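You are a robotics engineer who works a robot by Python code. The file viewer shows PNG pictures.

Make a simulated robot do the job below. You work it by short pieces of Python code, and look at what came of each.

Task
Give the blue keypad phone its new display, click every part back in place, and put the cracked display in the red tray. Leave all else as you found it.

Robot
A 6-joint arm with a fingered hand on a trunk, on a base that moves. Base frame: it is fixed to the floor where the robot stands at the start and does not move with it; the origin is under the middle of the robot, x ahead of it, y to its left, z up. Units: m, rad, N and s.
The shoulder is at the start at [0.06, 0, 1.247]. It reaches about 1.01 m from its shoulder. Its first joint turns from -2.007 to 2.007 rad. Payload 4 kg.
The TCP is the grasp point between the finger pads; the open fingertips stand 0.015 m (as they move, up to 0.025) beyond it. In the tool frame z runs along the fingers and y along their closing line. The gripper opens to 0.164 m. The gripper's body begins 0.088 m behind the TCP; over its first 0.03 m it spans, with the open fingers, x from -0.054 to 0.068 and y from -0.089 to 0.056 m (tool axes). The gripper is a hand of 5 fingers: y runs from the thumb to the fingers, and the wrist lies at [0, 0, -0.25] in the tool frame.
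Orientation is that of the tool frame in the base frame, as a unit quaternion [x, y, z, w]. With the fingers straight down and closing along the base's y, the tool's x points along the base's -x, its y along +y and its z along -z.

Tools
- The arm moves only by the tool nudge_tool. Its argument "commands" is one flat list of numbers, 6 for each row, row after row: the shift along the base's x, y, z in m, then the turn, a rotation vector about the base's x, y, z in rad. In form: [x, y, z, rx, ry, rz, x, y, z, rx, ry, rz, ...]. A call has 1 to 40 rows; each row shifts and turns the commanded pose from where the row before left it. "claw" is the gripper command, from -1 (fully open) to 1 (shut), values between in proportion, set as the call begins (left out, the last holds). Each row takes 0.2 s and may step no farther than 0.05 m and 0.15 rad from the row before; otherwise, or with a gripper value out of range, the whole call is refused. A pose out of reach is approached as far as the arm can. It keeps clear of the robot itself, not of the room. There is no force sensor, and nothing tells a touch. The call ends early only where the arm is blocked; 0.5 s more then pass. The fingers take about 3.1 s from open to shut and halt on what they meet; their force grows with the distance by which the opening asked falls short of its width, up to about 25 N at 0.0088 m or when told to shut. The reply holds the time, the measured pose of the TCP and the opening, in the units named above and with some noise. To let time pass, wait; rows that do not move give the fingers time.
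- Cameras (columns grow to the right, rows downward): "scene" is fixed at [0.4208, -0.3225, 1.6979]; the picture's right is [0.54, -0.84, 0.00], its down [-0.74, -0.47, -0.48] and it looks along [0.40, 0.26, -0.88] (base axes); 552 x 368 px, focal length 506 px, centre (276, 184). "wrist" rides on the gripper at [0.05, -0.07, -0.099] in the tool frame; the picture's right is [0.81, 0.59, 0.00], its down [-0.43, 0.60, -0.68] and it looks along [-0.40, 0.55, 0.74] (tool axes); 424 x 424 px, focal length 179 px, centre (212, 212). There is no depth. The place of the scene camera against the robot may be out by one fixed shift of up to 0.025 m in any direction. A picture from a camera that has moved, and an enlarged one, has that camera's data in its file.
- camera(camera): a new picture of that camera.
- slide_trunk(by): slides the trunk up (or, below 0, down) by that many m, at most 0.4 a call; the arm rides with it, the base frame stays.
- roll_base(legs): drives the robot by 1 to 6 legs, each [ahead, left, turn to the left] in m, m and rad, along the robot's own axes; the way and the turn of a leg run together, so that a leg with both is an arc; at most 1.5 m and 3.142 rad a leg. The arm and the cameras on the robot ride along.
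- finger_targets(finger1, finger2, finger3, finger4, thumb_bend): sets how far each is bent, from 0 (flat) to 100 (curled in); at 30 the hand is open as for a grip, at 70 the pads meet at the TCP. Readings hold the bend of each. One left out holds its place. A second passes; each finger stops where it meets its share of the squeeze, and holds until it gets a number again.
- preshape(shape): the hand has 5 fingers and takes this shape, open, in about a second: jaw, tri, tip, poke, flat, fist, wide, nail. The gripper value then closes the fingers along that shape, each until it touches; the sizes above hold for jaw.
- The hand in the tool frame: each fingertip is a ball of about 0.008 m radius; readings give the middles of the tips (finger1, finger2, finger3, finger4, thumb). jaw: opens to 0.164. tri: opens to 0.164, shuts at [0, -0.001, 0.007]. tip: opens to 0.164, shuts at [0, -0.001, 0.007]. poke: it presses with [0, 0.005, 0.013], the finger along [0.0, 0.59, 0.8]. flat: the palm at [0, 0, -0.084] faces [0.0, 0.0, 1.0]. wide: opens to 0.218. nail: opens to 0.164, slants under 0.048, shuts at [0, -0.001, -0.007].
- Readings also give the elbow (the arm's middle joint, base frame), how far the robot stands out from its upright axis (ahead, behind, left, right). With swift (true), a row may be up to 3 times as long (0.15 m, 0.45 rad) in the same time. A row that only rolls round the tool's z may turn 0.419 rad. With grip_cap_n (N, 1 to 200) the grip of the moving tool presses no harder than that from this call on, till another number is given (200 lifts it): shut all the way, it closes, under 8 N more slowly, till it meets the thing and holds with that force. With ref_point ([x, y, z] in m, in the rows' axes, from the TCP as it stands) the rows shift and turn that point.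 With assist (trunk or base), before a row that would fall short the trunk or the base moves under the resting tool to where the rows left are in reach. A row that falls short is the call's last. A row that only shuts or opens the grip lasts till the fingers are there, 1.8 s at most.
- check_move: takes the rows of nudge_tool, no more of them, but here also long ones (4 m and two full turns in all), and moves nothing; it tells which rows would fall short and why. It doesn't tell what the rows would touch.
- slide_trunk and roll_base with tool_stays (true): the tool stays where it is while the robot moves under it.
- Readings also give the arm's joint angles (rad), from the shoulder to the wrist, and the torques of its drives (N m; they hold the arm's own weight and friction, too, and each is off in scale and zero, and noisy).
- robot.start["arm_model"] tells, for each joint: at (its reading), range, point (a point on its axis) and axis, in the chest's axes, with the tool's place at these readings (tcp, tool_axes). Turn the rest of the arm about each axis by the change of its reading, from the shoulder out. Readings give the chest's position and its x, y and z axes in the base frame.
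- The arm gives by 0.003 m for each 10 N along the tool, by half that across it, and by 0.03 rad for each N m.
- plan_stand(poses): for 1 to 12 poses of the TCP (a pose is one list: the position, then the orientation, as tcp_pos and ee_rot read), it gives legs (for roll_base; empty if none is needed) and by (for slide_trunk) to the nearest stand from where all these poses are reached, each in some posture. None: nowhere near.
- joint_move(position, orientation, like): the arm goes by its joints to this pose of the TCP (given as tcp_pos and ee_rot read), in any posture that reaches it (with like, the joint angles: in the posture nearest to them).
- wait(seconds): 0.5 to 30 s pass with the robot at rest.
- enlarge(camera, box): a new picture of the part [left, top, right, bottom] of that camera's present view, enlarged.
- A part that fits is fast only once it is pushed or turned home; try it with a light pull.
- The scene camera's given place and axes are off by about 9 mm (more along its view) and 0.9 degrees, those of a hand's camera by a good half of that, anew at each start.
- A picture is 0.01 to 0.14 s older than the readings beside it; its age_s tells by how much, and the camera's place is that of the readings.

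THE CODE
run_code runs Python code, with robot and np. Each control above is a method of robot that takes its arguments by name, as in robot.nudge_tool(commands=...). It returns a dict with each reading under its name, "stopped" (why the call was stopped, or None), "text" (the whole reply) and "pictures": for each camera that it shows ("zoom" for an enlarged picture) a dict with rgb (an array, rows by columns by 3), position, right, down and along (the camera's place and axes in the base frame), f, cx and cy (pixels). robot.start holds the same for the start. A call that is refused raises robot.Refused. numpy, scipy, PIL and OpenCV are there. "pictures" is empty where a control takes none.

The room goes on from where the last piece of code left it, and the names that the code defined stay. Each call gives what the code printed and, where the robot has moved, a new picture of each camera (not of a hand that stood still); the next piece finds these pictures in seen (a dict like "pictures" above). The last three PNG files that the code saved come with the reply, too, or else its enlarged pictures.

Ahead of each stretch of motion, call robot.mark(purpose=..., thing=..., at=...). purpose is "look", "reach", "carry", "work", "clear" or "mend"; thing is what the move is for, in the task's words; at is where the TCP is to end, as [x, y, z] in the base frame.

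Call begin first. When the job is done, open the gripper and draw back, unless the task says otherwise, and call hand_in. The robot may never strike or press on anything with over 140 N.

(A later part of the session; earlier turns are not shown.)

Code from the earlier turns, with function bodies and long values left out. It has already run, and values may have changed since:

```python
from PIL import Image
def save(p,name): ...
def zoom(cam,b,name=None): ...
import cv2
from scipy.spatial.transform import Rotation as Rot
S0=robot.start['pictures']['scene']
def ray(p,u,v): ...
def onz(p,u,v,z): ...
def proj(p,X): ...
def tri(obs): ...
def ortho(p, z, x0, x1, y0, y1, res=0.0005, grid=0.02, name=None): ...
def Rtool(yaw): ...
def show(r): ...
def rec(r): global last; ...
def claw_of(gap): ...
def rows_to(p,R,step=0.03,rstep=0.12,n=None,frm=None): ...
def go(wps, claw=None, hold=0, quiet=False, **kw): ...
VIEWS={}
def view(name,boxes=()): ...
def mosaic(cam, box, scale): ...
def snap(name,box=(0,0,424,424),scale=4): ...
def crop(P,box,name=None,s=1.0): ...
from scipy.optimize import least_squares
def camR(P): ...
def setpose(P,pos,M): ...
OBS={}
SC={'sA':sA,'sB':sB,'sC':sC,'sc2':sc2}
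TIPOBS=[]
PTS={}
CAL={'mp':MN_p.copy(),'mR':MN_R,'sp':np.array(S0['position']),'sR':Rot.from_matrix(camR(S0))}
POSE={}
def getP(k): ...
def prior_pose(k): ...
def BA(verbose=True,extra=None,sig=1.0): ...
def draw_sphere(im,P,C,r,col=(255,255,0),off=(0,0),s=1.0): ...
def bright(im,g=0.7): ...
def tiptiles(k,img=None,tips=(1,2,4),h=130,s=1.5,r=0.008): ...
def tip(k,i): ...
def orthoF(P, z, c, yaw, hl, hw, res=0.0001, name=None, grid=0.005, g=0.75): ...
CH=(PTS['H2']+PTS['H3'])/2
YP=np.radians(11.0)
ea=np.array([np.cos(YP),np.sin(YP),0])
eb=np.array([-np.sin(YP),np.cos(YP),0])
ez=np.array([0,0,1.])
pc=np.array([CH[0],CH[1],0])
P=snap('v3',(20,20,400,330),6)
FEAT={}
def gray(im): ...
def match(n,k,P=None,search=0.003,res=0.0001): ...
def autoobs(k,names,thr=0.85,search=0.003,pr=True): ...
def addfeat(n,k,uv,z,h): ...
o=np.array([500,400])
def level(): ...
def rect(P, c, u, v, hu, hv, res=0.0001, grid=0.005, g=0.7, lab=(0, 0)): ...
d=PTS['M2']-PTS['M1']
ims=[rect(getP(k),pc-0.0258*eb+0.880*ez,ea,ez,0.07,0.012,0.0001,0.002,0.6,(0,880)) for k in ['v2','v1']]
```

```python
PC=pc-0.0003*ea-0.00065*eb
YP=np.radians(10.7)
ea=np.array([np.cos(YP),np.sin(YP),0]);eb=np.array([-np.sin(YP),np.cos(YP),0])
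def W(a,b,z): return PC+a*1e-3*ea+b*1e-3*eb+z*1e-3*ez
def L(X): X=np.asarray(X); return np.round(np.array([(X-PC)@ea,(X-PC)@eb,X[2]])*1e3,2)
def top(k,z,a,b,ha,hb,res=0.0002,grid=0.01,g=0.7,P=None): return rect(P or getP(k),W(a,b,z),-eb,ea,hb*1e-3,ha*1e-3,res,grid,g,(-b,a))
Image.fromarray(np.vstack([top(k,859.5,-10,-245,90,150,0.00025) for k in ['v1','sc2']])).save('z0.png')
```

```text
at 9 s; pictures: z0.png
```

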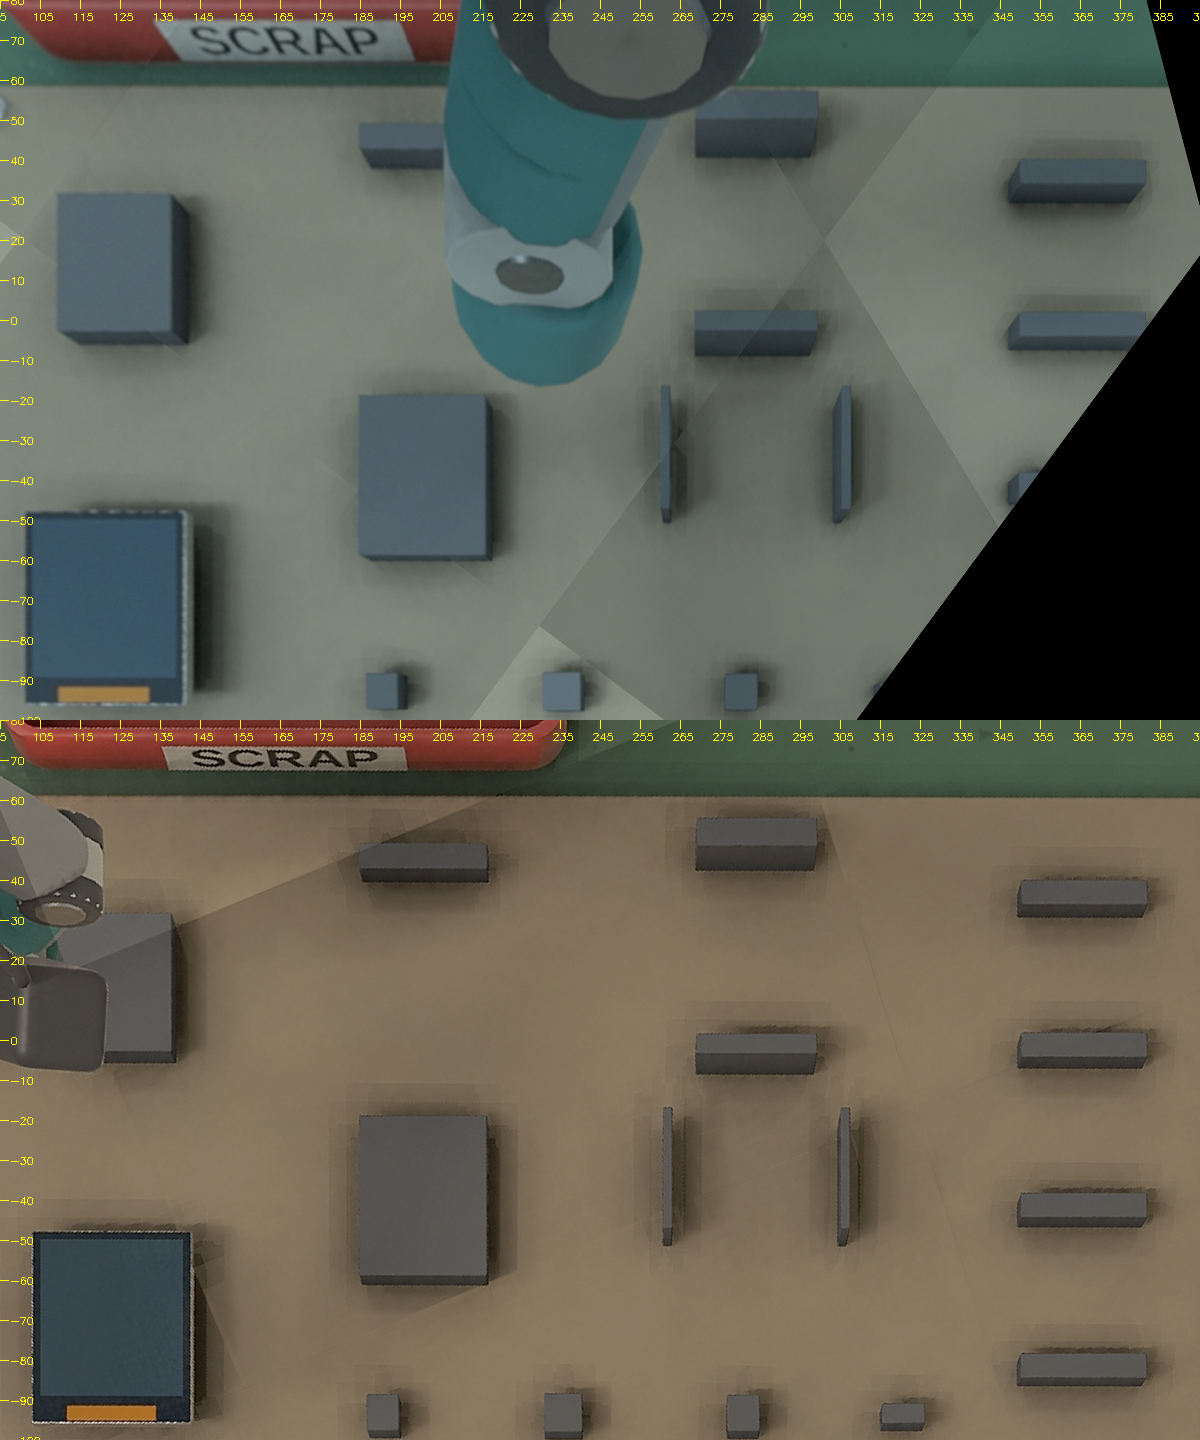

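```python
ims=[]
for z in [863,865.5,868]:
    ims.append(np.vstack([top(k,z,0,-284,62,30,0.0002,0.005) for k in ['v1','sc2']]))
Image.fromarray(np.hstack(ims)).save('z0.png')
Image.fromarray(np.vstack([top(k,873,125,-165,70,110,0.0004) for k in ['v2','v1','sc2']])).save('z1.png')
S1=setpose(S0,CAL['sp'],CAL['sR'].as_matrix())
for uv in [(240,136),(451,204)]: print('poster foot',L(onz(S1,*uv,0.849)))
print('poster top right', [L(onz(S1,523,46,z)) for z in (1.05,1.1,1.15)])
for uv in [(437,366),(462,250),(490,135)]: print('wall',L(onz(S1,*uv,0.849)))
```

```text
poster foot [189.81  23.21 849.  ]
poster foot [ 200.94 -399.46  849.  ]
poster top right [array([ 418.78, -410.01, 1050.  ]), array([ 362.09, -398.14, 1100.  ]), array([ 305.39, -386.27, 1150.  ])]
wall [ -88.78 -444.17  849.  ]
wall [ 119.16 -438.02  849.  ]
wall [ 381.71 -436.26  849.  ]
at 9 s; pictures: z0.png, z1.png
```

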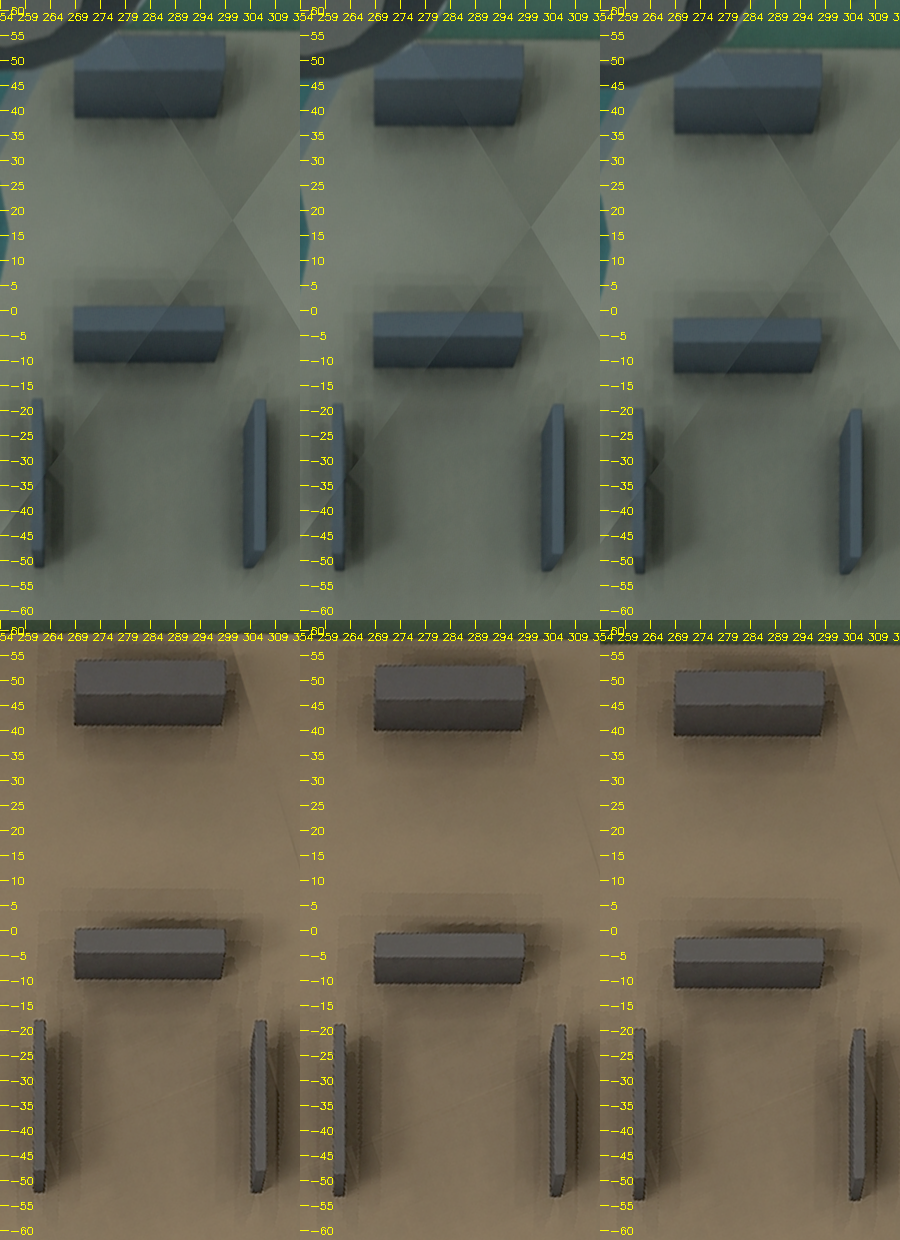

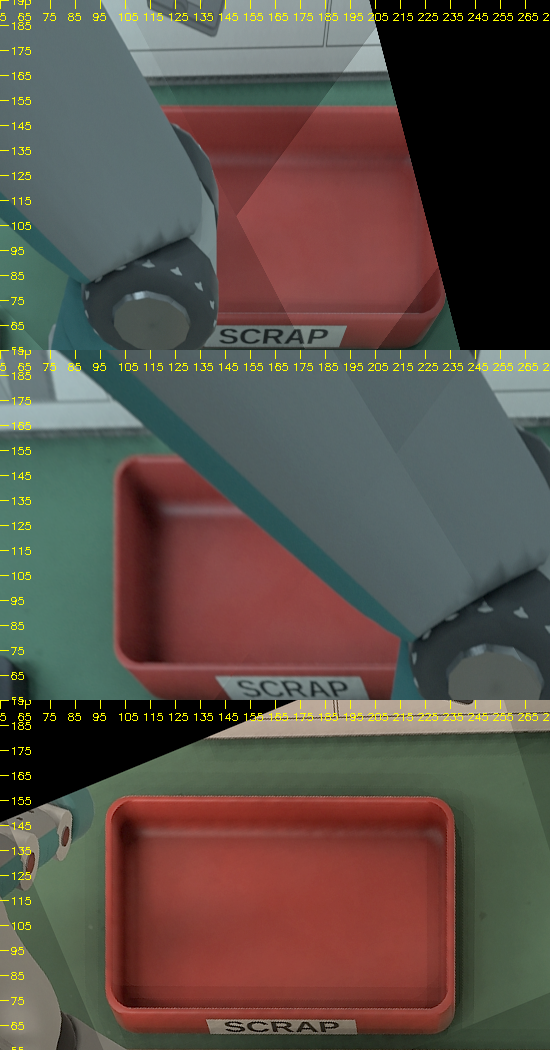

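```python
RP=Rtool(YP)
err=POSE['v3'][0]-VIEWS['v3']['cmd'][0]
G1=W(0,3.5,891.8)-err
robot.mark(purpose='reach',thing='front cover',at=G1.tolist())
r=go([(G1,RP,0.008)])
r=go([],claw=1,hold=1,grip_cap_n=15)
P=snap('g1',(60,60,360,300),6)
crop(P,(200,200,1700,1300),'z0.png');
```

```text
t 9.7 tcp [0.6784, 0.0018, 0.8924] rot [-0.096, 0.995, 0.0, -0.002] gap 0.0751 stopped None
 tips [[0.1132, -0.0367, -0.0102], [0.0276, 0.0373, 0.0071], [-0.0275, 0.0369, 0.0074], [-0.1131, -0.0366, -0.0116], [0.0001, -0.045, 0.0056]] bend [0.0, 52.0, 52.0, 0.0, 51.0]
 q [-0.003, 0.689, 0.0, 2.021, 0.003, 0.433, -1.763] tau [-0.34, -20.3, -0.56, -5.51, -0.19, -0.09, 0.16] chest [0.1601, 0.0008, 1.2466] base [0.1595, 0.001, 0.001]
 cmd [0.6781 0.0017 0.8924] err mm [ 0.3  0.1 -0. ] rot err [-0.0004  0.004   0.0056]
t 11.6 tcp [0.6774, 0.0017, 0.8938] rot [-0.095, 0.995, -0.001, 0.0] gap 0.0472 stopped None
 tips [[0.103, -0.034, -0.0028], [0.0165, 0.026, -0.007], [-0.0166, 0.0249, -0.0063], [-0.1044, -0.0341, -0.0026], [-0.0003, -0.0351, -0.0049]] bend [15.0, 63.0, 64.0, 13.0, 51.0]
 q [-0.003, 0.688, 0.0, 2.023, -0.003, 0.431, -1.754] tau [0.11, -19.3, -0.51, -5.35, -0.04, 0.09, 0.11] chest [0.1599, 0.0008, 1.2466] base [0.1594, 0.001, 0.001]
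 cmd [0.6781 0.0017 0.8924] err mm [-0.7 -0.   1.4] rot err [-0.002  -0.0002  0.0036]
at 12 s; pictures: scene, wrist, z0.png
```

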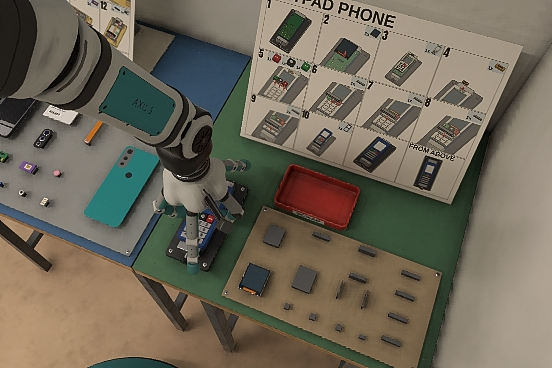

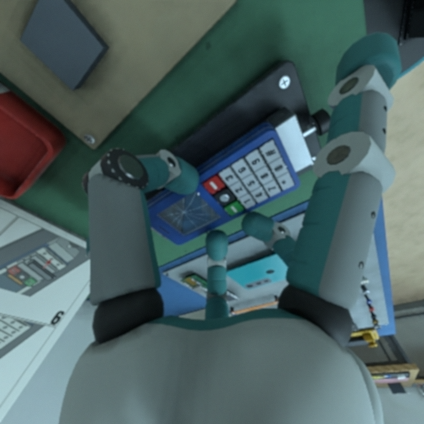

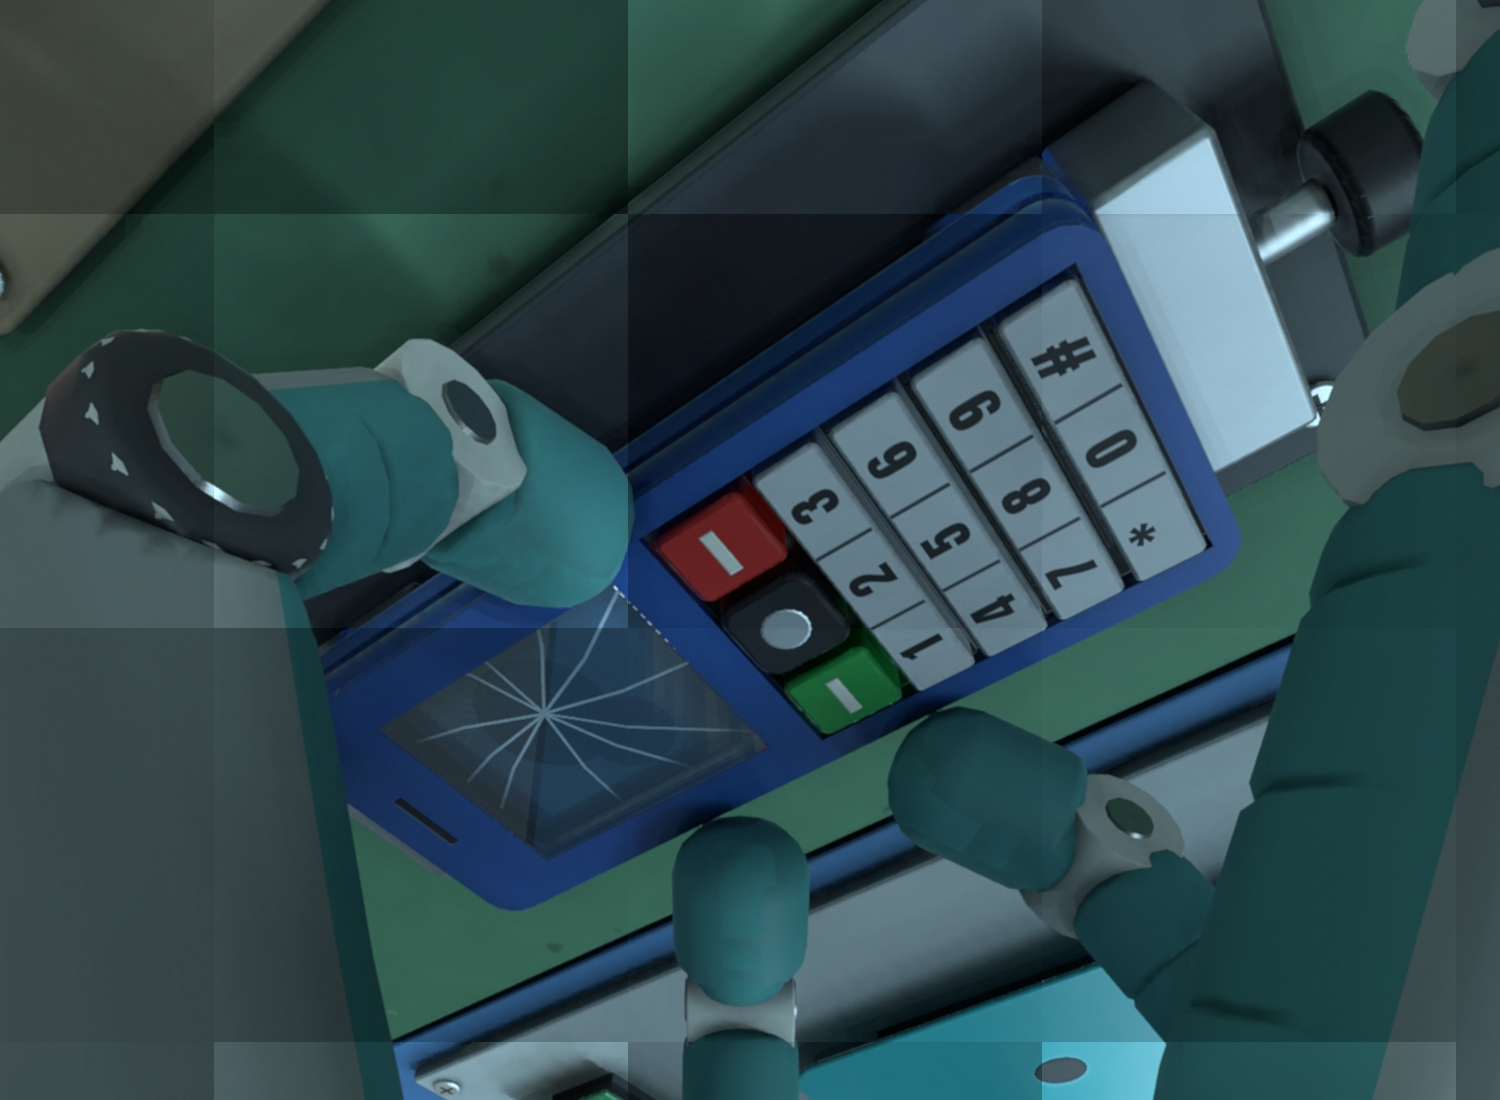

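```python
def localize(k,names,thr=0.85,search=0.003,pr=True):
    # pose of the tool from the fixed features
    POSE[k]=POSE.get(k,VIEWS[k]['cmd'])
    p0,R0=prior_pose(k)
    for it in range(2):
        OBS[k]={}; autoobs(k,names,thr,search if it==0 else 0.001,pr=(pr and it==1))
        ns=list(OBS[k]); X=np.array([PTS[n] for n in ns]); U=np.array([OBS[k][n] for n in ns])
        def f(x):
            POSE[k]=(p0+x[:3],Rot.from_rotvec(x[3:])*R0)
            return np.concatenate([(proj(getP(k),X)-U).ravel()/0.7,x[:3]/0.001,x[3:]/0.002])
        s=least_squares(f,np.zeros(6),x_scale=0.001,loss='soft_l1',f_scale=2);f(s.x)
    p,R=POSE[k]
    if pr: print(k,'tcp',L(p),'-cmd',np.round((p-VIEWS[k]['cmd'][0])*1e3,2),'rot vs RP (a,b,z)',np.round(Rot.from_euler('z',-YP).apply((R*RP.inv()).as_rotvec()),4),'res',{n:np.round(proj(getP(k),PTS[n])-OBS[k][n],1).tolist() for n in ns})
    return POSE[k]
localize('g1',['H1','red','black','green','crack','k3','k2','k6','k5','k9','k8','k7','kh','k0','ks'])
autoobs('g1',['slot','Knr','Kfr']); print({n:np.round(proj(getP('g1'),PTS[n])-OBS['g1'][n],1) for n in ['slot','Knr','Kfr'] if n in OBS['g1']})
p,R=POSE['g1']
for i in (1,2,4): print(L(p+R.apply(tip('g1',i))))
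SC['sg1']=mosaic('scene',(150,150,270,280),6)
Image.fromarray(np.vstack([tiptiles('g1',h=170,s=1.2)])).save('z0.png')
im=bright(SC['sg1']['rgb'])
for i in range(5): draw_sphere(im,getP('sg1'),p+R.apply(tip('g1',i)),0.008)
Image.fromarray(im).save('z1.png')
```

```text
g1 H1:0.97 red:1.00 black:1.00 green:0.99 crack:0.99 k3:0.89 k2:1.00 k6:0.99 k5:1.00 k9:1.00 k8:0.99 k7:0.99 kh:0.99 k0:1.00 ks:1.00
g1 tcp [-6.6000e-01  3.2300e+00  8.9317e+02] -cmd [-0.79  0.41  0.74] rot vs RP (a,b,z) [-0.0017  0.0012  0.0046] res {'H1': [0.3, -0.0], 'red': [0.0, -0.0], 'black': [-0.1, 0.0], 'green': [0.2, 0.3], 'crack': [0.5, -0.1], 'k3': [-0.2, 0.1], 'k2': [-0.0, 0.1], 'k6': [-0.2, -0.0], 'k5': [-0.1, -0.0], 'k9': [-0.1, -0.1], 'k8': [-0.1, 0.1], 'k7': [0.0, -0.0], 'kh': [-0.0, -0.1], 'k0': [-0.1, -0.0], 'ks': [-0.1, -0.1]}
g1 slot:0.98 Knr:1.00 Kfr:0.88
{'slot': array([0.4, 0. ]), 'Knr': array([ 0.6, -0.4]), 'Kfr': array([14.2,  6.5])}
[-17.28  29.17 900.14]
[ 15.83  28.22 899.4 ]
[-2.0000e-01 -3.1860e+01  8.9812e+02]
at 12 s; pictures: z0.png, z1.png
```

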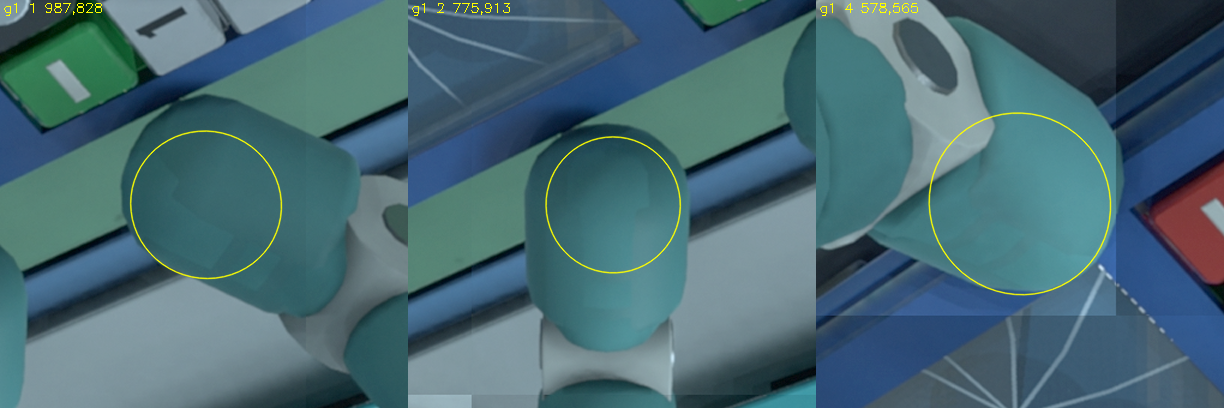

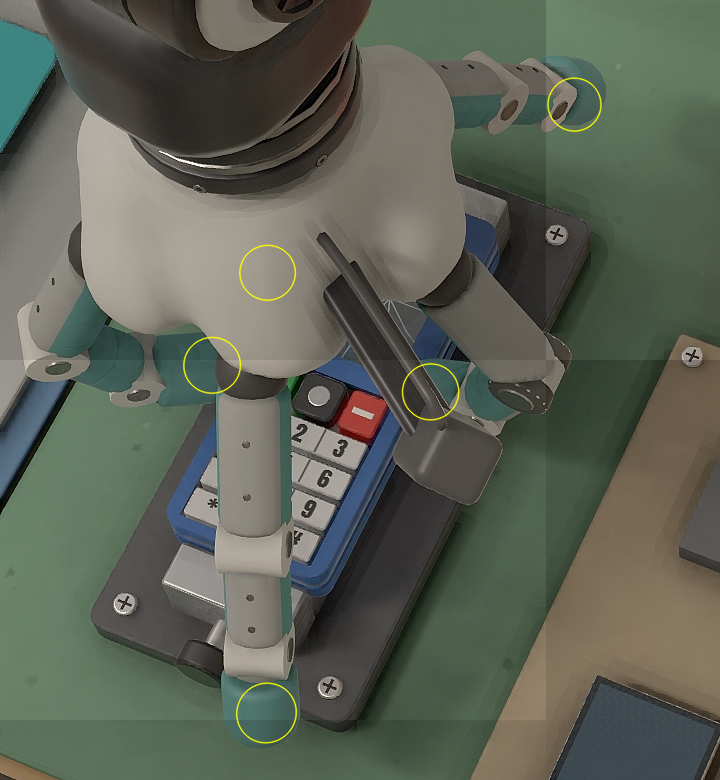

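```python
G1=G1+0.0012*ez
robot.mark(purpose='mend',thing='grip on the front cover',at=G1.tolist())
r=rec(robot.preshape(shape='tri')); show(r)
r=go([(G1,RP,0.008)],claw=1,hold=1,grip_cap_n=15)
P=snap('g2',(60,60,360,300),6)
crop(P,(200,200,1700,1300),'z0.png');
```

```text
t 12.5 tcp [0.678, 0.0031, 0.8918] rot [-0.096, 0.995, 0.0, -0.001] gap 0.1567 stopped None
 tips [[0.1128, -0.0361, -0.0097], [0.0517, 0.0711, 0.0074], [-0.0492, 0.0684, 0.0083], [-0.1091, -0.0353, -0.0073], [-0.0005, -0.0863, 0.0081]] bend [0.0, 31.0, 33.0, 8.0, 32.0]
 q [-0.003, 0.689, 0.0, 2.023, 0.003, 0.431, -1.763] tau [0.59, -20.91, -0.76, -4.85, -0.08, -0.03, 0.12] chest [0.1601, 0.0008, 1.2478] base [0.1595, 0.001, 0.001]
t 13.6 tcp [0.6779, 0.0031, 0.8923] rot [-0.096, 0.995, 0.0, -0.001] gap 0.1479 stopped None
 tips [[0.1132, -0.0363, -0.0109], [0.047, 0.0641, 0.0071], [-0.0468, 0.0649, 0.0067], [-0.1091, -0.0353, -0.0073], [-0.0007, -0.0805, 0.0071]] bend [0.0, 35.0, 35.0, 7.0, 33.0]
 q [-0.003, 0.686, 0.0, 2.023, 0.003, 0.433, -1.763] tau [0.49, -20.05, -0.74, -5.42, -0.13, 0.0, 0.17] chest [0.1601, 0.0007, 1.2479] base [0.1594, 0.001, 0.001]
 cmd [0.6781 0.0017 0.8936] err mm [-0.2  1.4 -1.3] rot err [-0.0002  0.002   0.0056]
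at 17 s; pictures: scene, wrist, z0.png
```

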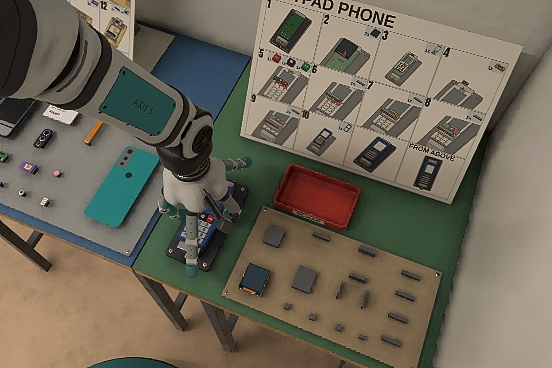

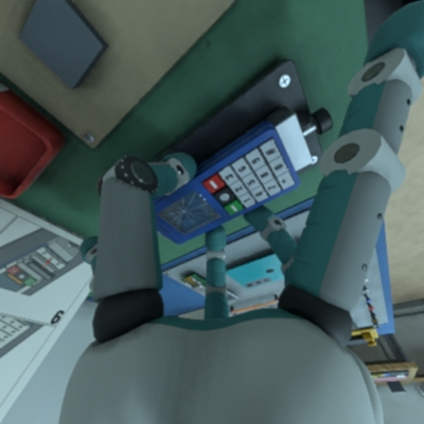

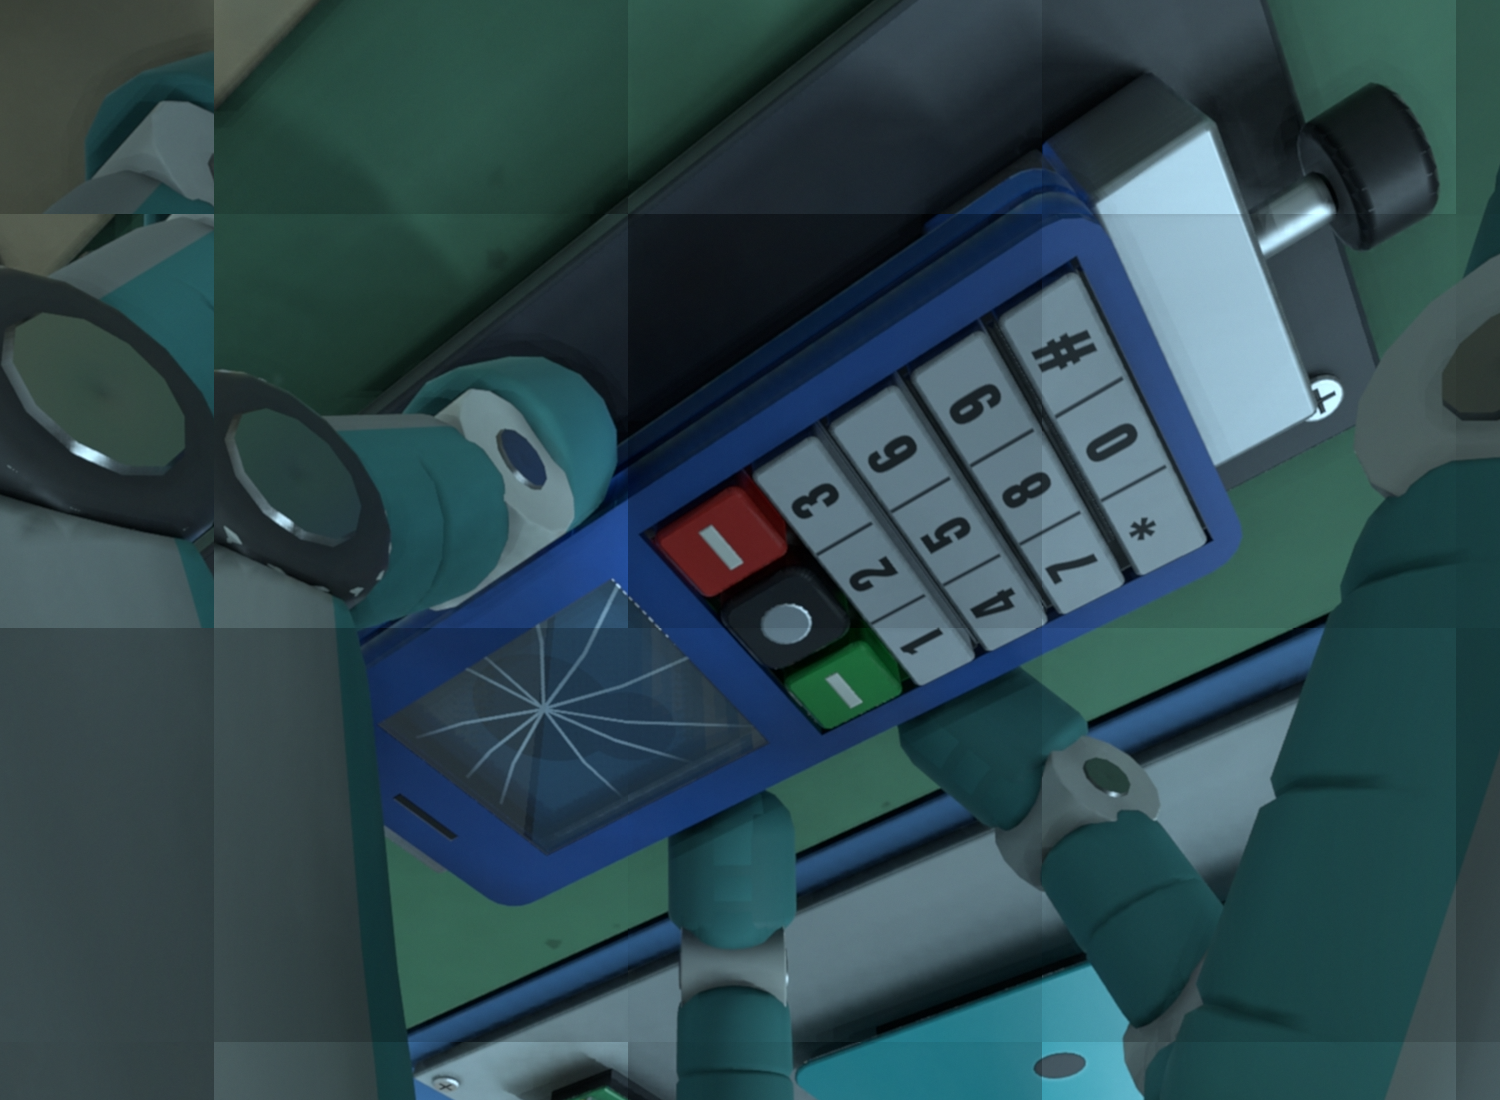

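```python
r=go([],hold=1)
P=snap('g2',(60,60,360,300),6)
PH=['H1','red','black','green','crack','k3','k2','k6','k5','k9','k8','k7','kh','k0','ks']
np.set_printoptions(suppress=True,linewidth=160)
p,R=localize('g2',PH)
for i in (1,2,4): print(L(p+R.apply(tip('g2',i))))
Image.fromarray(np.vstack([tiptiles('g2',h=170,s=1.2)])).save('z0.png')
```

```text
t 17.8 tcp [0.6784, 0.0017, 0.893] rot [-0.095, 0.995, 0.0, -0.001] gap 0.0503 stopped None
 tips [[0.109, -0.0351, -0.0063], [0.0177, 0.0247, 0.007], [-0.0162, 0.0253, 0.0054], [-0.1038, -0.0333, -0.004], [0.0001, -0.0361, 0.0074]] bend [8.0, 59.0, 60.0, 12.0, 56.0]
 q [-0.003, 0.688, 0.0, 2.023, 0.002, 0.433, -1.761] tau [-0.52, -20.41, -0.5, -5.21, -0.02, -0.01, 0.16] chest [0.1602, 0.0004, 1.2478] base [0.1594, 0.001, 0.001]
 cmd [0.6781 0.0017 0.8936] err mm [ 0.3 -0.  -0.6] rot err [-0.0002  0.002   0.0036]
g2 H1:0.97 red:1.00 black:1.00 green:0.99 crack:0.98 k3:0.88 k2:1.00 k6:1.00 k5:1.00 k9:1.00 k8:0.99 k7:1.00 kh:0.99 k0:1.00 ks:1.00
g2 tcp [ -0.39   3.19 893.22] -cmd [-0.51  0.42 -0.41] rot vs RP (a,b,z) [0.0009 0.0018 0.005 ] res {'H1': [0.2, 0.1], 'red': [0.0, 0.0], 'black': [-0.0, 0.2], 'green': [0.0, 0.2], 'crack': [0.5, 0.1], 'k3': [-0.2, 0.1], 'k2': [-0.0, 0.1], 'k6': [-0.2, -0.0], 'k5': [-0.1, 0.0], 'k9': [-0.1, -0.1], 'k8': [-0.1, 0.0], 'k7': [0.2, -0.1], 'kh': [0.2, -0.3], 'k0': [-0.1, -0.1], 'ks': [-0.0, -0.1]}
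[-18.23  27.81 886.27]
[ 15.67  28.57 887.81]
[ -0.33 -32.91 885.79]
at 18 s; pictures: scene, wrist, z0.png
```

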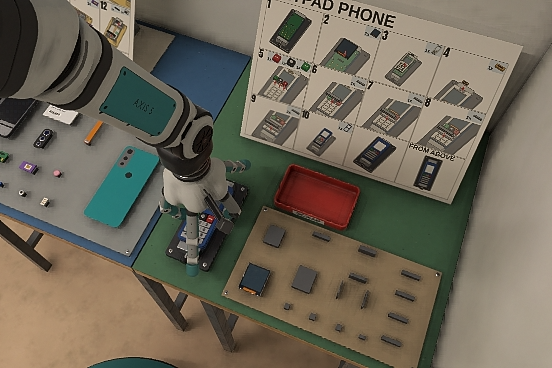

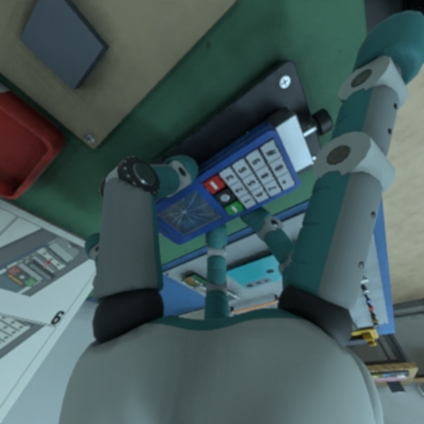

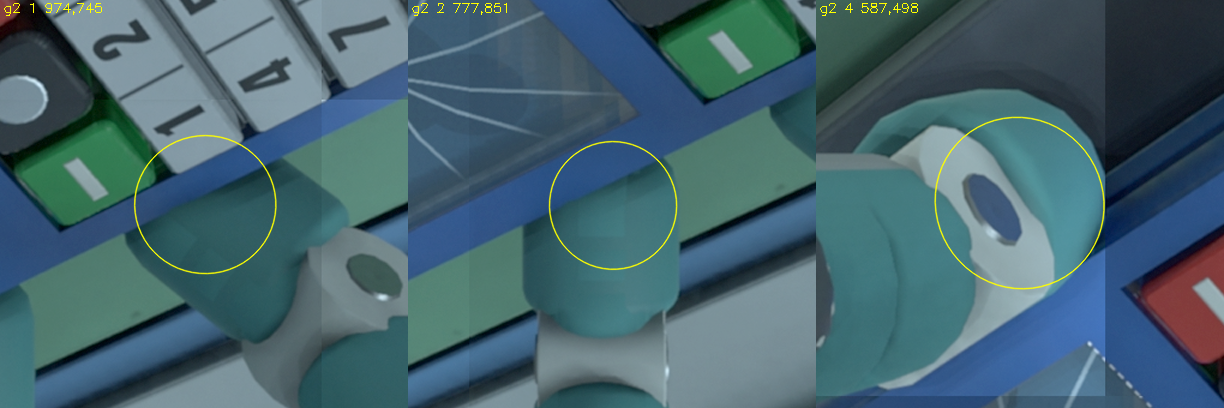

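```python
robot.mark(purpose='work',thing='pull the front cover off',at=(G1+0.014*ez).tolist())
r=go([(G1+0.006*ez,None,0.0012),(G1+0.014*ez,None,0.002)])
P=snap('g3',(60,60,360,300),6)
crop(P,(200,200,1700,1300),'z0.png');
```

```text
t 20.1 tcp [0.678, 0.0025, 0.9086] rot [-0.096, 0.995, 0.0, -0.001] gap 0.0502 stopped None
 tips [[0.0936, -0.03, 0.0036], [0.0166, 0.0234, 0.0057], [-0.0163, 0.0238, 0.0061], [-0.0952, -0.0308, 0.003], [0.0001, -0.0361, 0.0074]] bend [24.0, 60.0, 60.0, 20.0, 56.0]
 q [-0.002, 0.651, 0.0, 2.032, 0.003, 0.459, -1.763] tau [0.27, -19.41, -0.66, -5.66, -0.12, 0.0, 0.11] chest [0.16, 0.0007, 1.2479] base [0.1594, 0.001, 0.001]
 cmd [0.6781 0.0017 0.9076] err mm [-0.1  0.8  1. ] rot err [-0.0002  0.002   0.0056]
at 20 s; pictures: scene, wrist, z0.png
```

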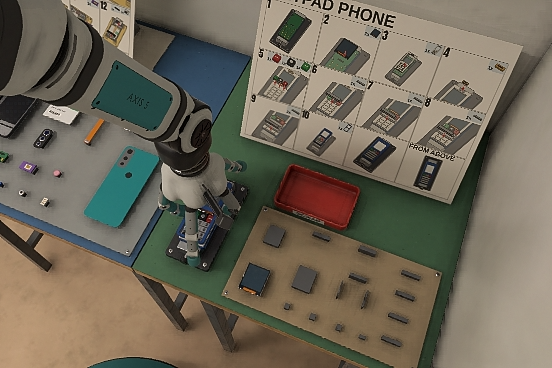

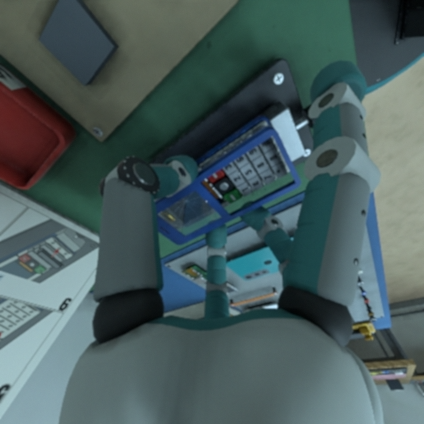

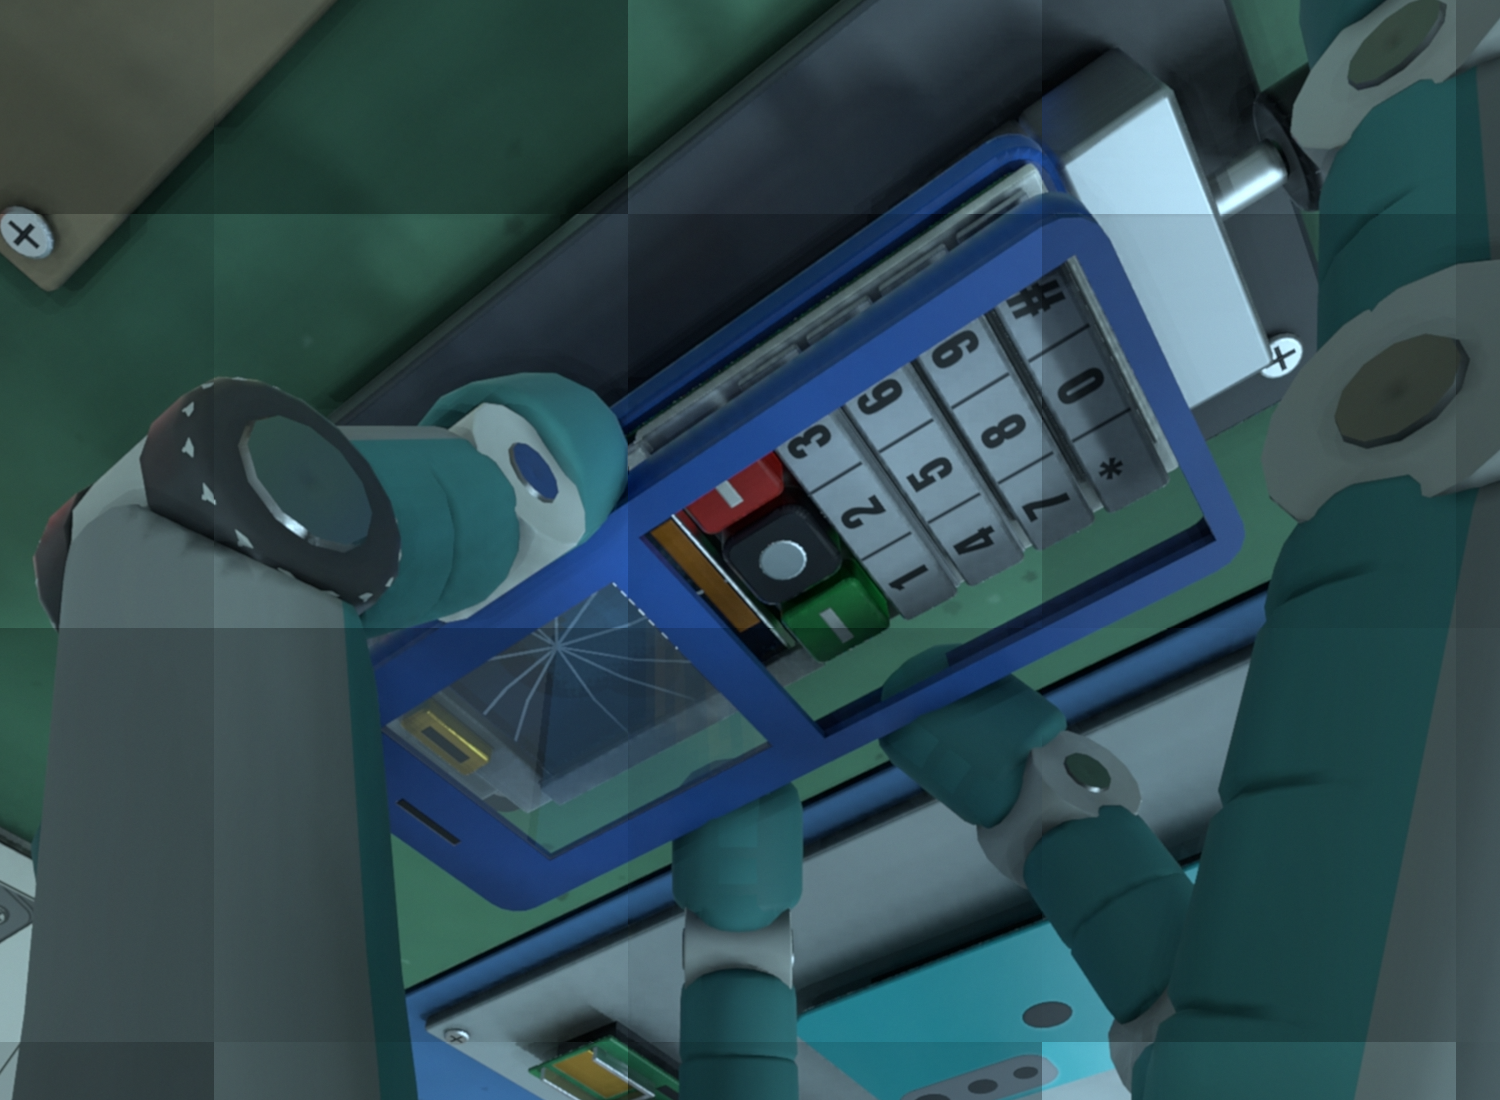

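```python
from scipy.ndimage import map_coordinates, gaussian_filter, gaussian_filter1d
RPH=Rot.from_euler('z',YP)
def edge_pts(P,A,B,n=12,sr=8,minstr=3.0,pol=None,ch=None):
    # image points of the strongest edge near the projected 3D segment A-B
    im=P.get('_f')
    if im is None: im=P['_f']=np.log(P['rgb'].astype(np.float32)+8)*60
    t=(np.arange(n)+0.5)/n; X=A+np.outer(t,B-A); uv=proj(P,X); a,b=proj(P,A),proj(P,B)
    d=(b-a)/np.linalg.norm(b-a); nn=np.array([-d[1],d[0]]); s=np.arange(-sr-3,sr+3.01,0.5); w=np.arange(-4,4.1,1.0)
    out=[]
    for i in range(n):
        g=uv[i][None,None]+s[:,None,None]*nn+w[None,:,None]*d-0.5
        if g[...,0].min()<0 or g[...,1].min()<0 or g[...,0].max()>im.shape[1]-1 or g[...,1].max()>im.shape[0]-1: continue
        pr=np.stack([map_coordinates(im[...,c],[g[...,1],g[...,0]],order=1).mean(1) for c in range(3)],1)
        gr=gaussian_filter1d(pr,2.0,axis=0,order=1)*2
        m=np.linalg.norm(gr,axis=1) if ch is None else np.abs(gr@np.array(ch,float))
        m[:6]=0;m[-6:]=0
        j=int(np.argmax(m))
        if m[j]<minstr or j<=6 or j>=len(s)-7: continue
        dj=0.5*(m[j-1]-m[j+1])/(m[j-1]-2*m[j]+m[j+1])
        out.append((X[i],uv[i]+nn*(s[j]+dj*0.5),nn,t[i]))
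    return out
def fitpart(P,segs,p0,R0,srs=(14,6,4),dof=(0,1,2,3,4,5),name=None,minstr=1.5,pr=True,ch=None,prior=None):
    # segs in mm in the part's frame; pose (p0,R0) in the base frame
    p,R=np.array(p0),R0
    for sr in srs:
        M=[];U=[];N=[];K=[]
        for k,(A,B) in enumerate(segs):
            A=np.array(A)*1e-3;B=np.array(B)*1e-3
            for X,uv,nn,t in edge_pts(P,p+R.apply(A),p+R.apply(B),n=max(4,int(np.linalg.norm(B-A)/0.002)),sr=sr,minstr=minstr,ch=ch):
                M.append(A+t*(B-A));U.append(uv);N.append(nn);K.append(k)
        M,U,N,K=map(np.array,(M,U,N,K))
        def pose(x):
            d=np.zeros(6);d[list(dof)]=x
            return p+R.apply(d[:3]),R*Rot.from_rotvec(d[3:])
        def f(x):
            pp,RR=pose(x); e=((proj(P,pp+RR.apply(M))-U)*N).sum(1)
            return e
        s=least_squares(f,np.zeros(len(dof)),x_scale=0.001,loss='cauchy',f_scale=0.7); p,R=pose(s.x)
    e=s.fun
    if pr: print('fit n',len(e),'med',np.round(np.median(np.abs(e)),2),'per seg',[(k,int((K==k).sum()),round(float(np.median(e[K==k])),1)) for k in range(len(segs)) if (K==k).any()])
    if name:
        im=bright(P['rgb']).copy()
        for A,B in segs:
            uv=proj(P,p+R.apply(np.array([A,B])*1e-3))-0.5; cv2.line(im,tuple(np.round(uv[0]*16).astype(int)),tuple(np.round(uv[1]*16).astype(int)),(255,255,0),1,cv2.LINE_AA,4)
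        lo=np.maximum(U.min(0)-80,0).astype(int);hi=(U.max(0)+80).astype(int)
        Image.fromarray(im[lo[1]:hi[1],lo[0]:hi[0]]).save(name)
    return p,R
def relW(R): return np.round((RPH.inv()*R).as_rotvec(),4)
def refine_segs(P,segs,p,R,sr=8):
    out=[]
    for A,B in segs:
        A=np.array(A,float);B=np.array(B,float); e=edge_pts(P,p+R.apply(A*1e-3),p+R.apply(B*1e-3),n=16,sr=sr,minstr=1.5)
        ax=1 if abs(A[0]-B[0])>abs(A[1]-B[1]) else 0
        v=[R.inv().apply(onz(P,*uv,(p+R.apply(A*1e-3))[2])-p)[ax]*1e3 for X,uv,nn,t in e]
        print(A,B,len(v),np.round(np.percentile(v,[25,50,75]),2) if v else None)
        if v: A[ax]=B[ax]=np.median(v)
        out.append((A,B))
    return out
COV=[((-54,25,0),(-32,25,0)),((30,25,0),(54,25,0)),((-54,-25,0),(-15,-25,0)),((-61,-18,0),(-61,18,0)),((61,0,0),(61,18,0)),
     ((-56,20.5,0),(-5,20.5,0)),((-56,-20.5,0),(-5,-20.5,0)),((-57.8,-18,0),(-57.8,18,0)),((-3,-18,0),(-3,18,0)),
     ((6,17.5,0),(44,17.5,0)),((20,-17.5,0),(44,-17.5,0)),((46,-15,0),(46,15,0))]
COV=refine_segs(getP('g2'),COV,W(0,0,887.6),RPH)
p,R=fitpart(getP('g2'),COV,W(0,0,887.6),RPH); print(L(p),relW(R))
def intool(k,p,R):
    tp,tR=POSE[k]; return tR.inv().apply(p-tp),tR.inv()*R
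def fromtool(k,t):
    tp,tR=POSE.get(k,VIEWS[k]['cmd']); return tp+tR.apply(t[0]),tR*t[1]
T2=intool('g2',p,R); print(T2[0],(T2[1]*Rot.from_quat([0,1,0,0])).as_rotvec())
localize('g3',['H1','M2','black','k2','k5','k8','k0','ks','k7'])
p,R=fitpart(getP('g3'),COV,*fromtool('g3',T2),name='z0.png'); print(L(p),relW(R))
T3=intool('g3',p,R); print(T3[0],(T3[1]*Rot.from_quat([0,1,0,0])).as_rotvec())
```

```text
[-54.  25.   0.] [-32.  25.   0.] 16 [25.09 25.15 25.18]
[30. 25.  0.] [54. 25.  0.] 16 [25.07 25.08 25.08]
[-54. -25.   0.] [-15. -25.   0.] 16 [-25.08 -25.07 -25.07]
[-61. -18.   0.] [-61.  18.   0.] 16 [-61.43 -61.42 -61.4 ]
[61.  0.  0.] [61. 18.  0.] 16 [61.17 61.18 61.2 ]
[-56.   20.5   0. ] [-5.  20.5  0. ] 16 [20.55 20.63 20.66]
[-56.  -20.5   0. ] [ -5.  -20.5   0. ] 12 [-20.56 -20.54 -20.54]
[-57.8 -18.    0. ] [-57.8  18.    0. ] 16 [-57.56 -57.55 -57.52]
[ -3. -18.   0.] [-3. 18.  0.] 16 [-2.91 -2.87 -2.83]
[ 6.  17.5  0. ] [44.  17.5  0. ] 16 [17.61 17.62 17.64]
[ 20.  -17.5   0. ] [ 44.  -17.5   0. ] 16 [-17.57 -17.56 -17.55]
[ 46. -15.   0.] [46. 15.  0.] 16 [45.99 46.01 46.03]
fit n 199 med 0.1 per seg [(0, 11, 0.1), (1, 12, 0.0), (2, 19, -0.0), (3, 18, 0.0), (4, 9, 0.1), (5, 25, -0.0), (6, 25, -0.0), (7, 18, 0.1), (8, 17, -0.1), (9, 19, 0.0), (10, 11, 0.1), (11, 15, -0.0)]
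[  0.     0.01 887.58] [ 0.0007 -0.0006 -0.0006]
[-0.00038736 -0.00318645  0.00563994] [ 0.00018772 -0.00237065  0.00556242]
g3 H1:0.97 black:0.99 k2:0.99 k5:0.99 k8:0.98
g3 tcp [ -0.26   3.27 907.86] -cmd [-0.39  0.53  0.23] rot vs RP (a,b,z) [0.0005 0.0018 0.0054] res {'H1': [0.1, 0.1], 'black': [0.0, 0.4], 'k2': [-0.0, -0.1], 'k5': [-0.1, -0.2], 'k8': [-0.0, -0.2]}
fit n 171 med 0.13 per seg [(0, 11, -0.2), (1, 12, -0.1), (2, 19, 0.0), (3, 18, -0.1), (4, 9, -0.1), (5, 25, 0.1), (6, 25, -0.0), (7, 4, -3.1), (8, 8, 3.6), (9, 19, -0.1), (10, 11, 0.1), (11, 10, 0.0)]
[  0.01  -0.19 902.39] [ 0.0062 -0.0014  0.0084]
[-0.00025905 -0.00346678  0.00545828] [-0.00567754 -0.00314503 -0.00301897]
at 20 s; pictures: z0.png
```

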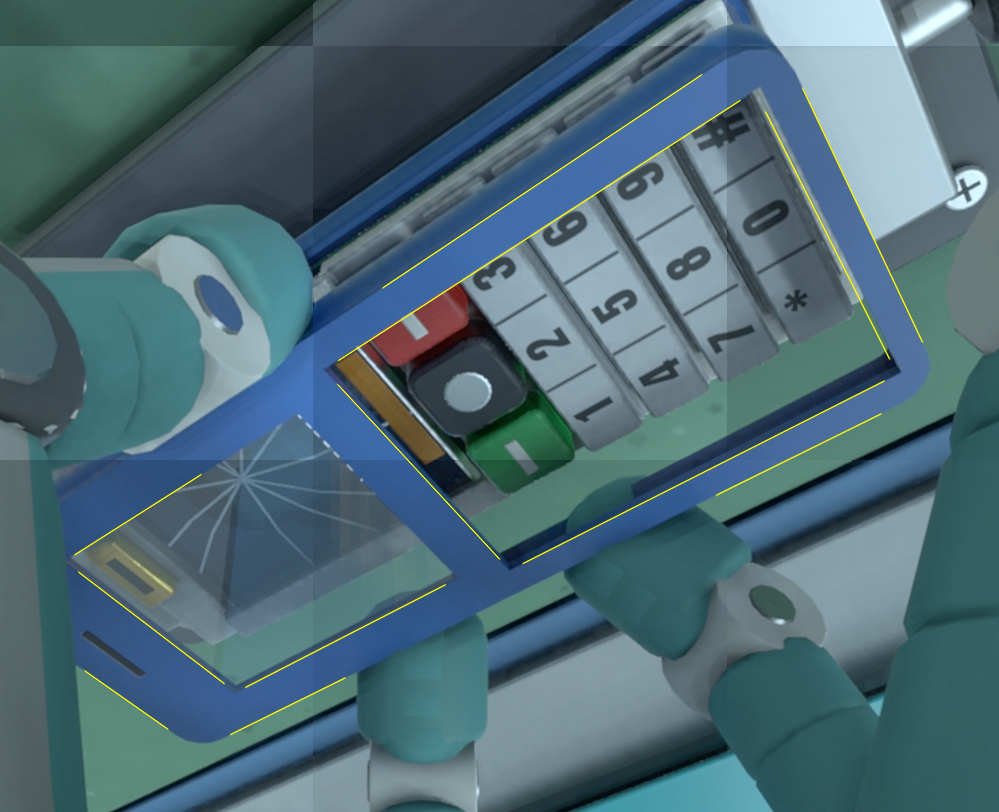

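```python
tmp=refine_segs(getP('g3'),[((-58.1,-18,0),(-58.1,18,0)),((-3.4,-18,0),(-3.4,18,0))],p,R,sr=4)
COV[7],COV[8]=tmp
def tool_for(T,p,R):
    # tool pose that puts the held part (T in the tool frame) at (p,R)
    tR=R*T[1].inv(); return p-tR.apply(T[0]),tR
CREST=W(-3.2,-283.8,867.0)
tp,tR=tool_for(T3,CREST,RPH); print(L(tp))
robot.mark(purpose='carry',thing='front cover to its rest',at=tp.tolist())
r=go([(W(0,-15,930),None,0.02),(W(-2,-150,932),None,0.04),(W(-3,-262,912),None,0.04),(tp+0.014*ez,RP,0.02)])
P=snap('c1',(20,20,380,300),6)
crop(P,(300,300,1900,1500),'z0.png',0.8);
```

```text
[-58.1 -18.    0. ] [-58.1  18.    0. ] 16 [-58.1  -58.1  -58.07]
[ -3.4 -18.    0. ] [-3.4 18.   0. ] 15 [-3.54 -3.52 -3.33]
[  -3.43 -280.3   872.44]
t 23.4 tcp [0.7278, -0.2754, 0.8851] rot [-0.096, 0.995, 0.0, -0.001] gap 0.0506 stopped None
 tips [[0.0887, -0.0295, 0.0046], [0.0166, 0.0234, 0.0057], [-0.0175, 0.0234, 0.0064], [-0.0952, -0.0308, 0.003], [0.0004, -0.0375, 0.0063]] bend [27.0, 60.0, 60.0, 20.0, 56.0]
 q [0.496, 0.906, 0.0, 1.581, 0.002, 0.654, -2.26] tau [0.18, -25.41, -0.79, -6.47, -0.23, -0.08, 0.14] chest [0.1604, 0.0001, 1.2456] base [0.1594, 0.001, 0.001]
 cmd [ 0.7272 -0.277   0.8864] err mm [ 0.6  1.6 -1.3] rot err [-0.0002  0.002   0.0056]
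at 23 s; pictures: scene, wrist, z0.png
```

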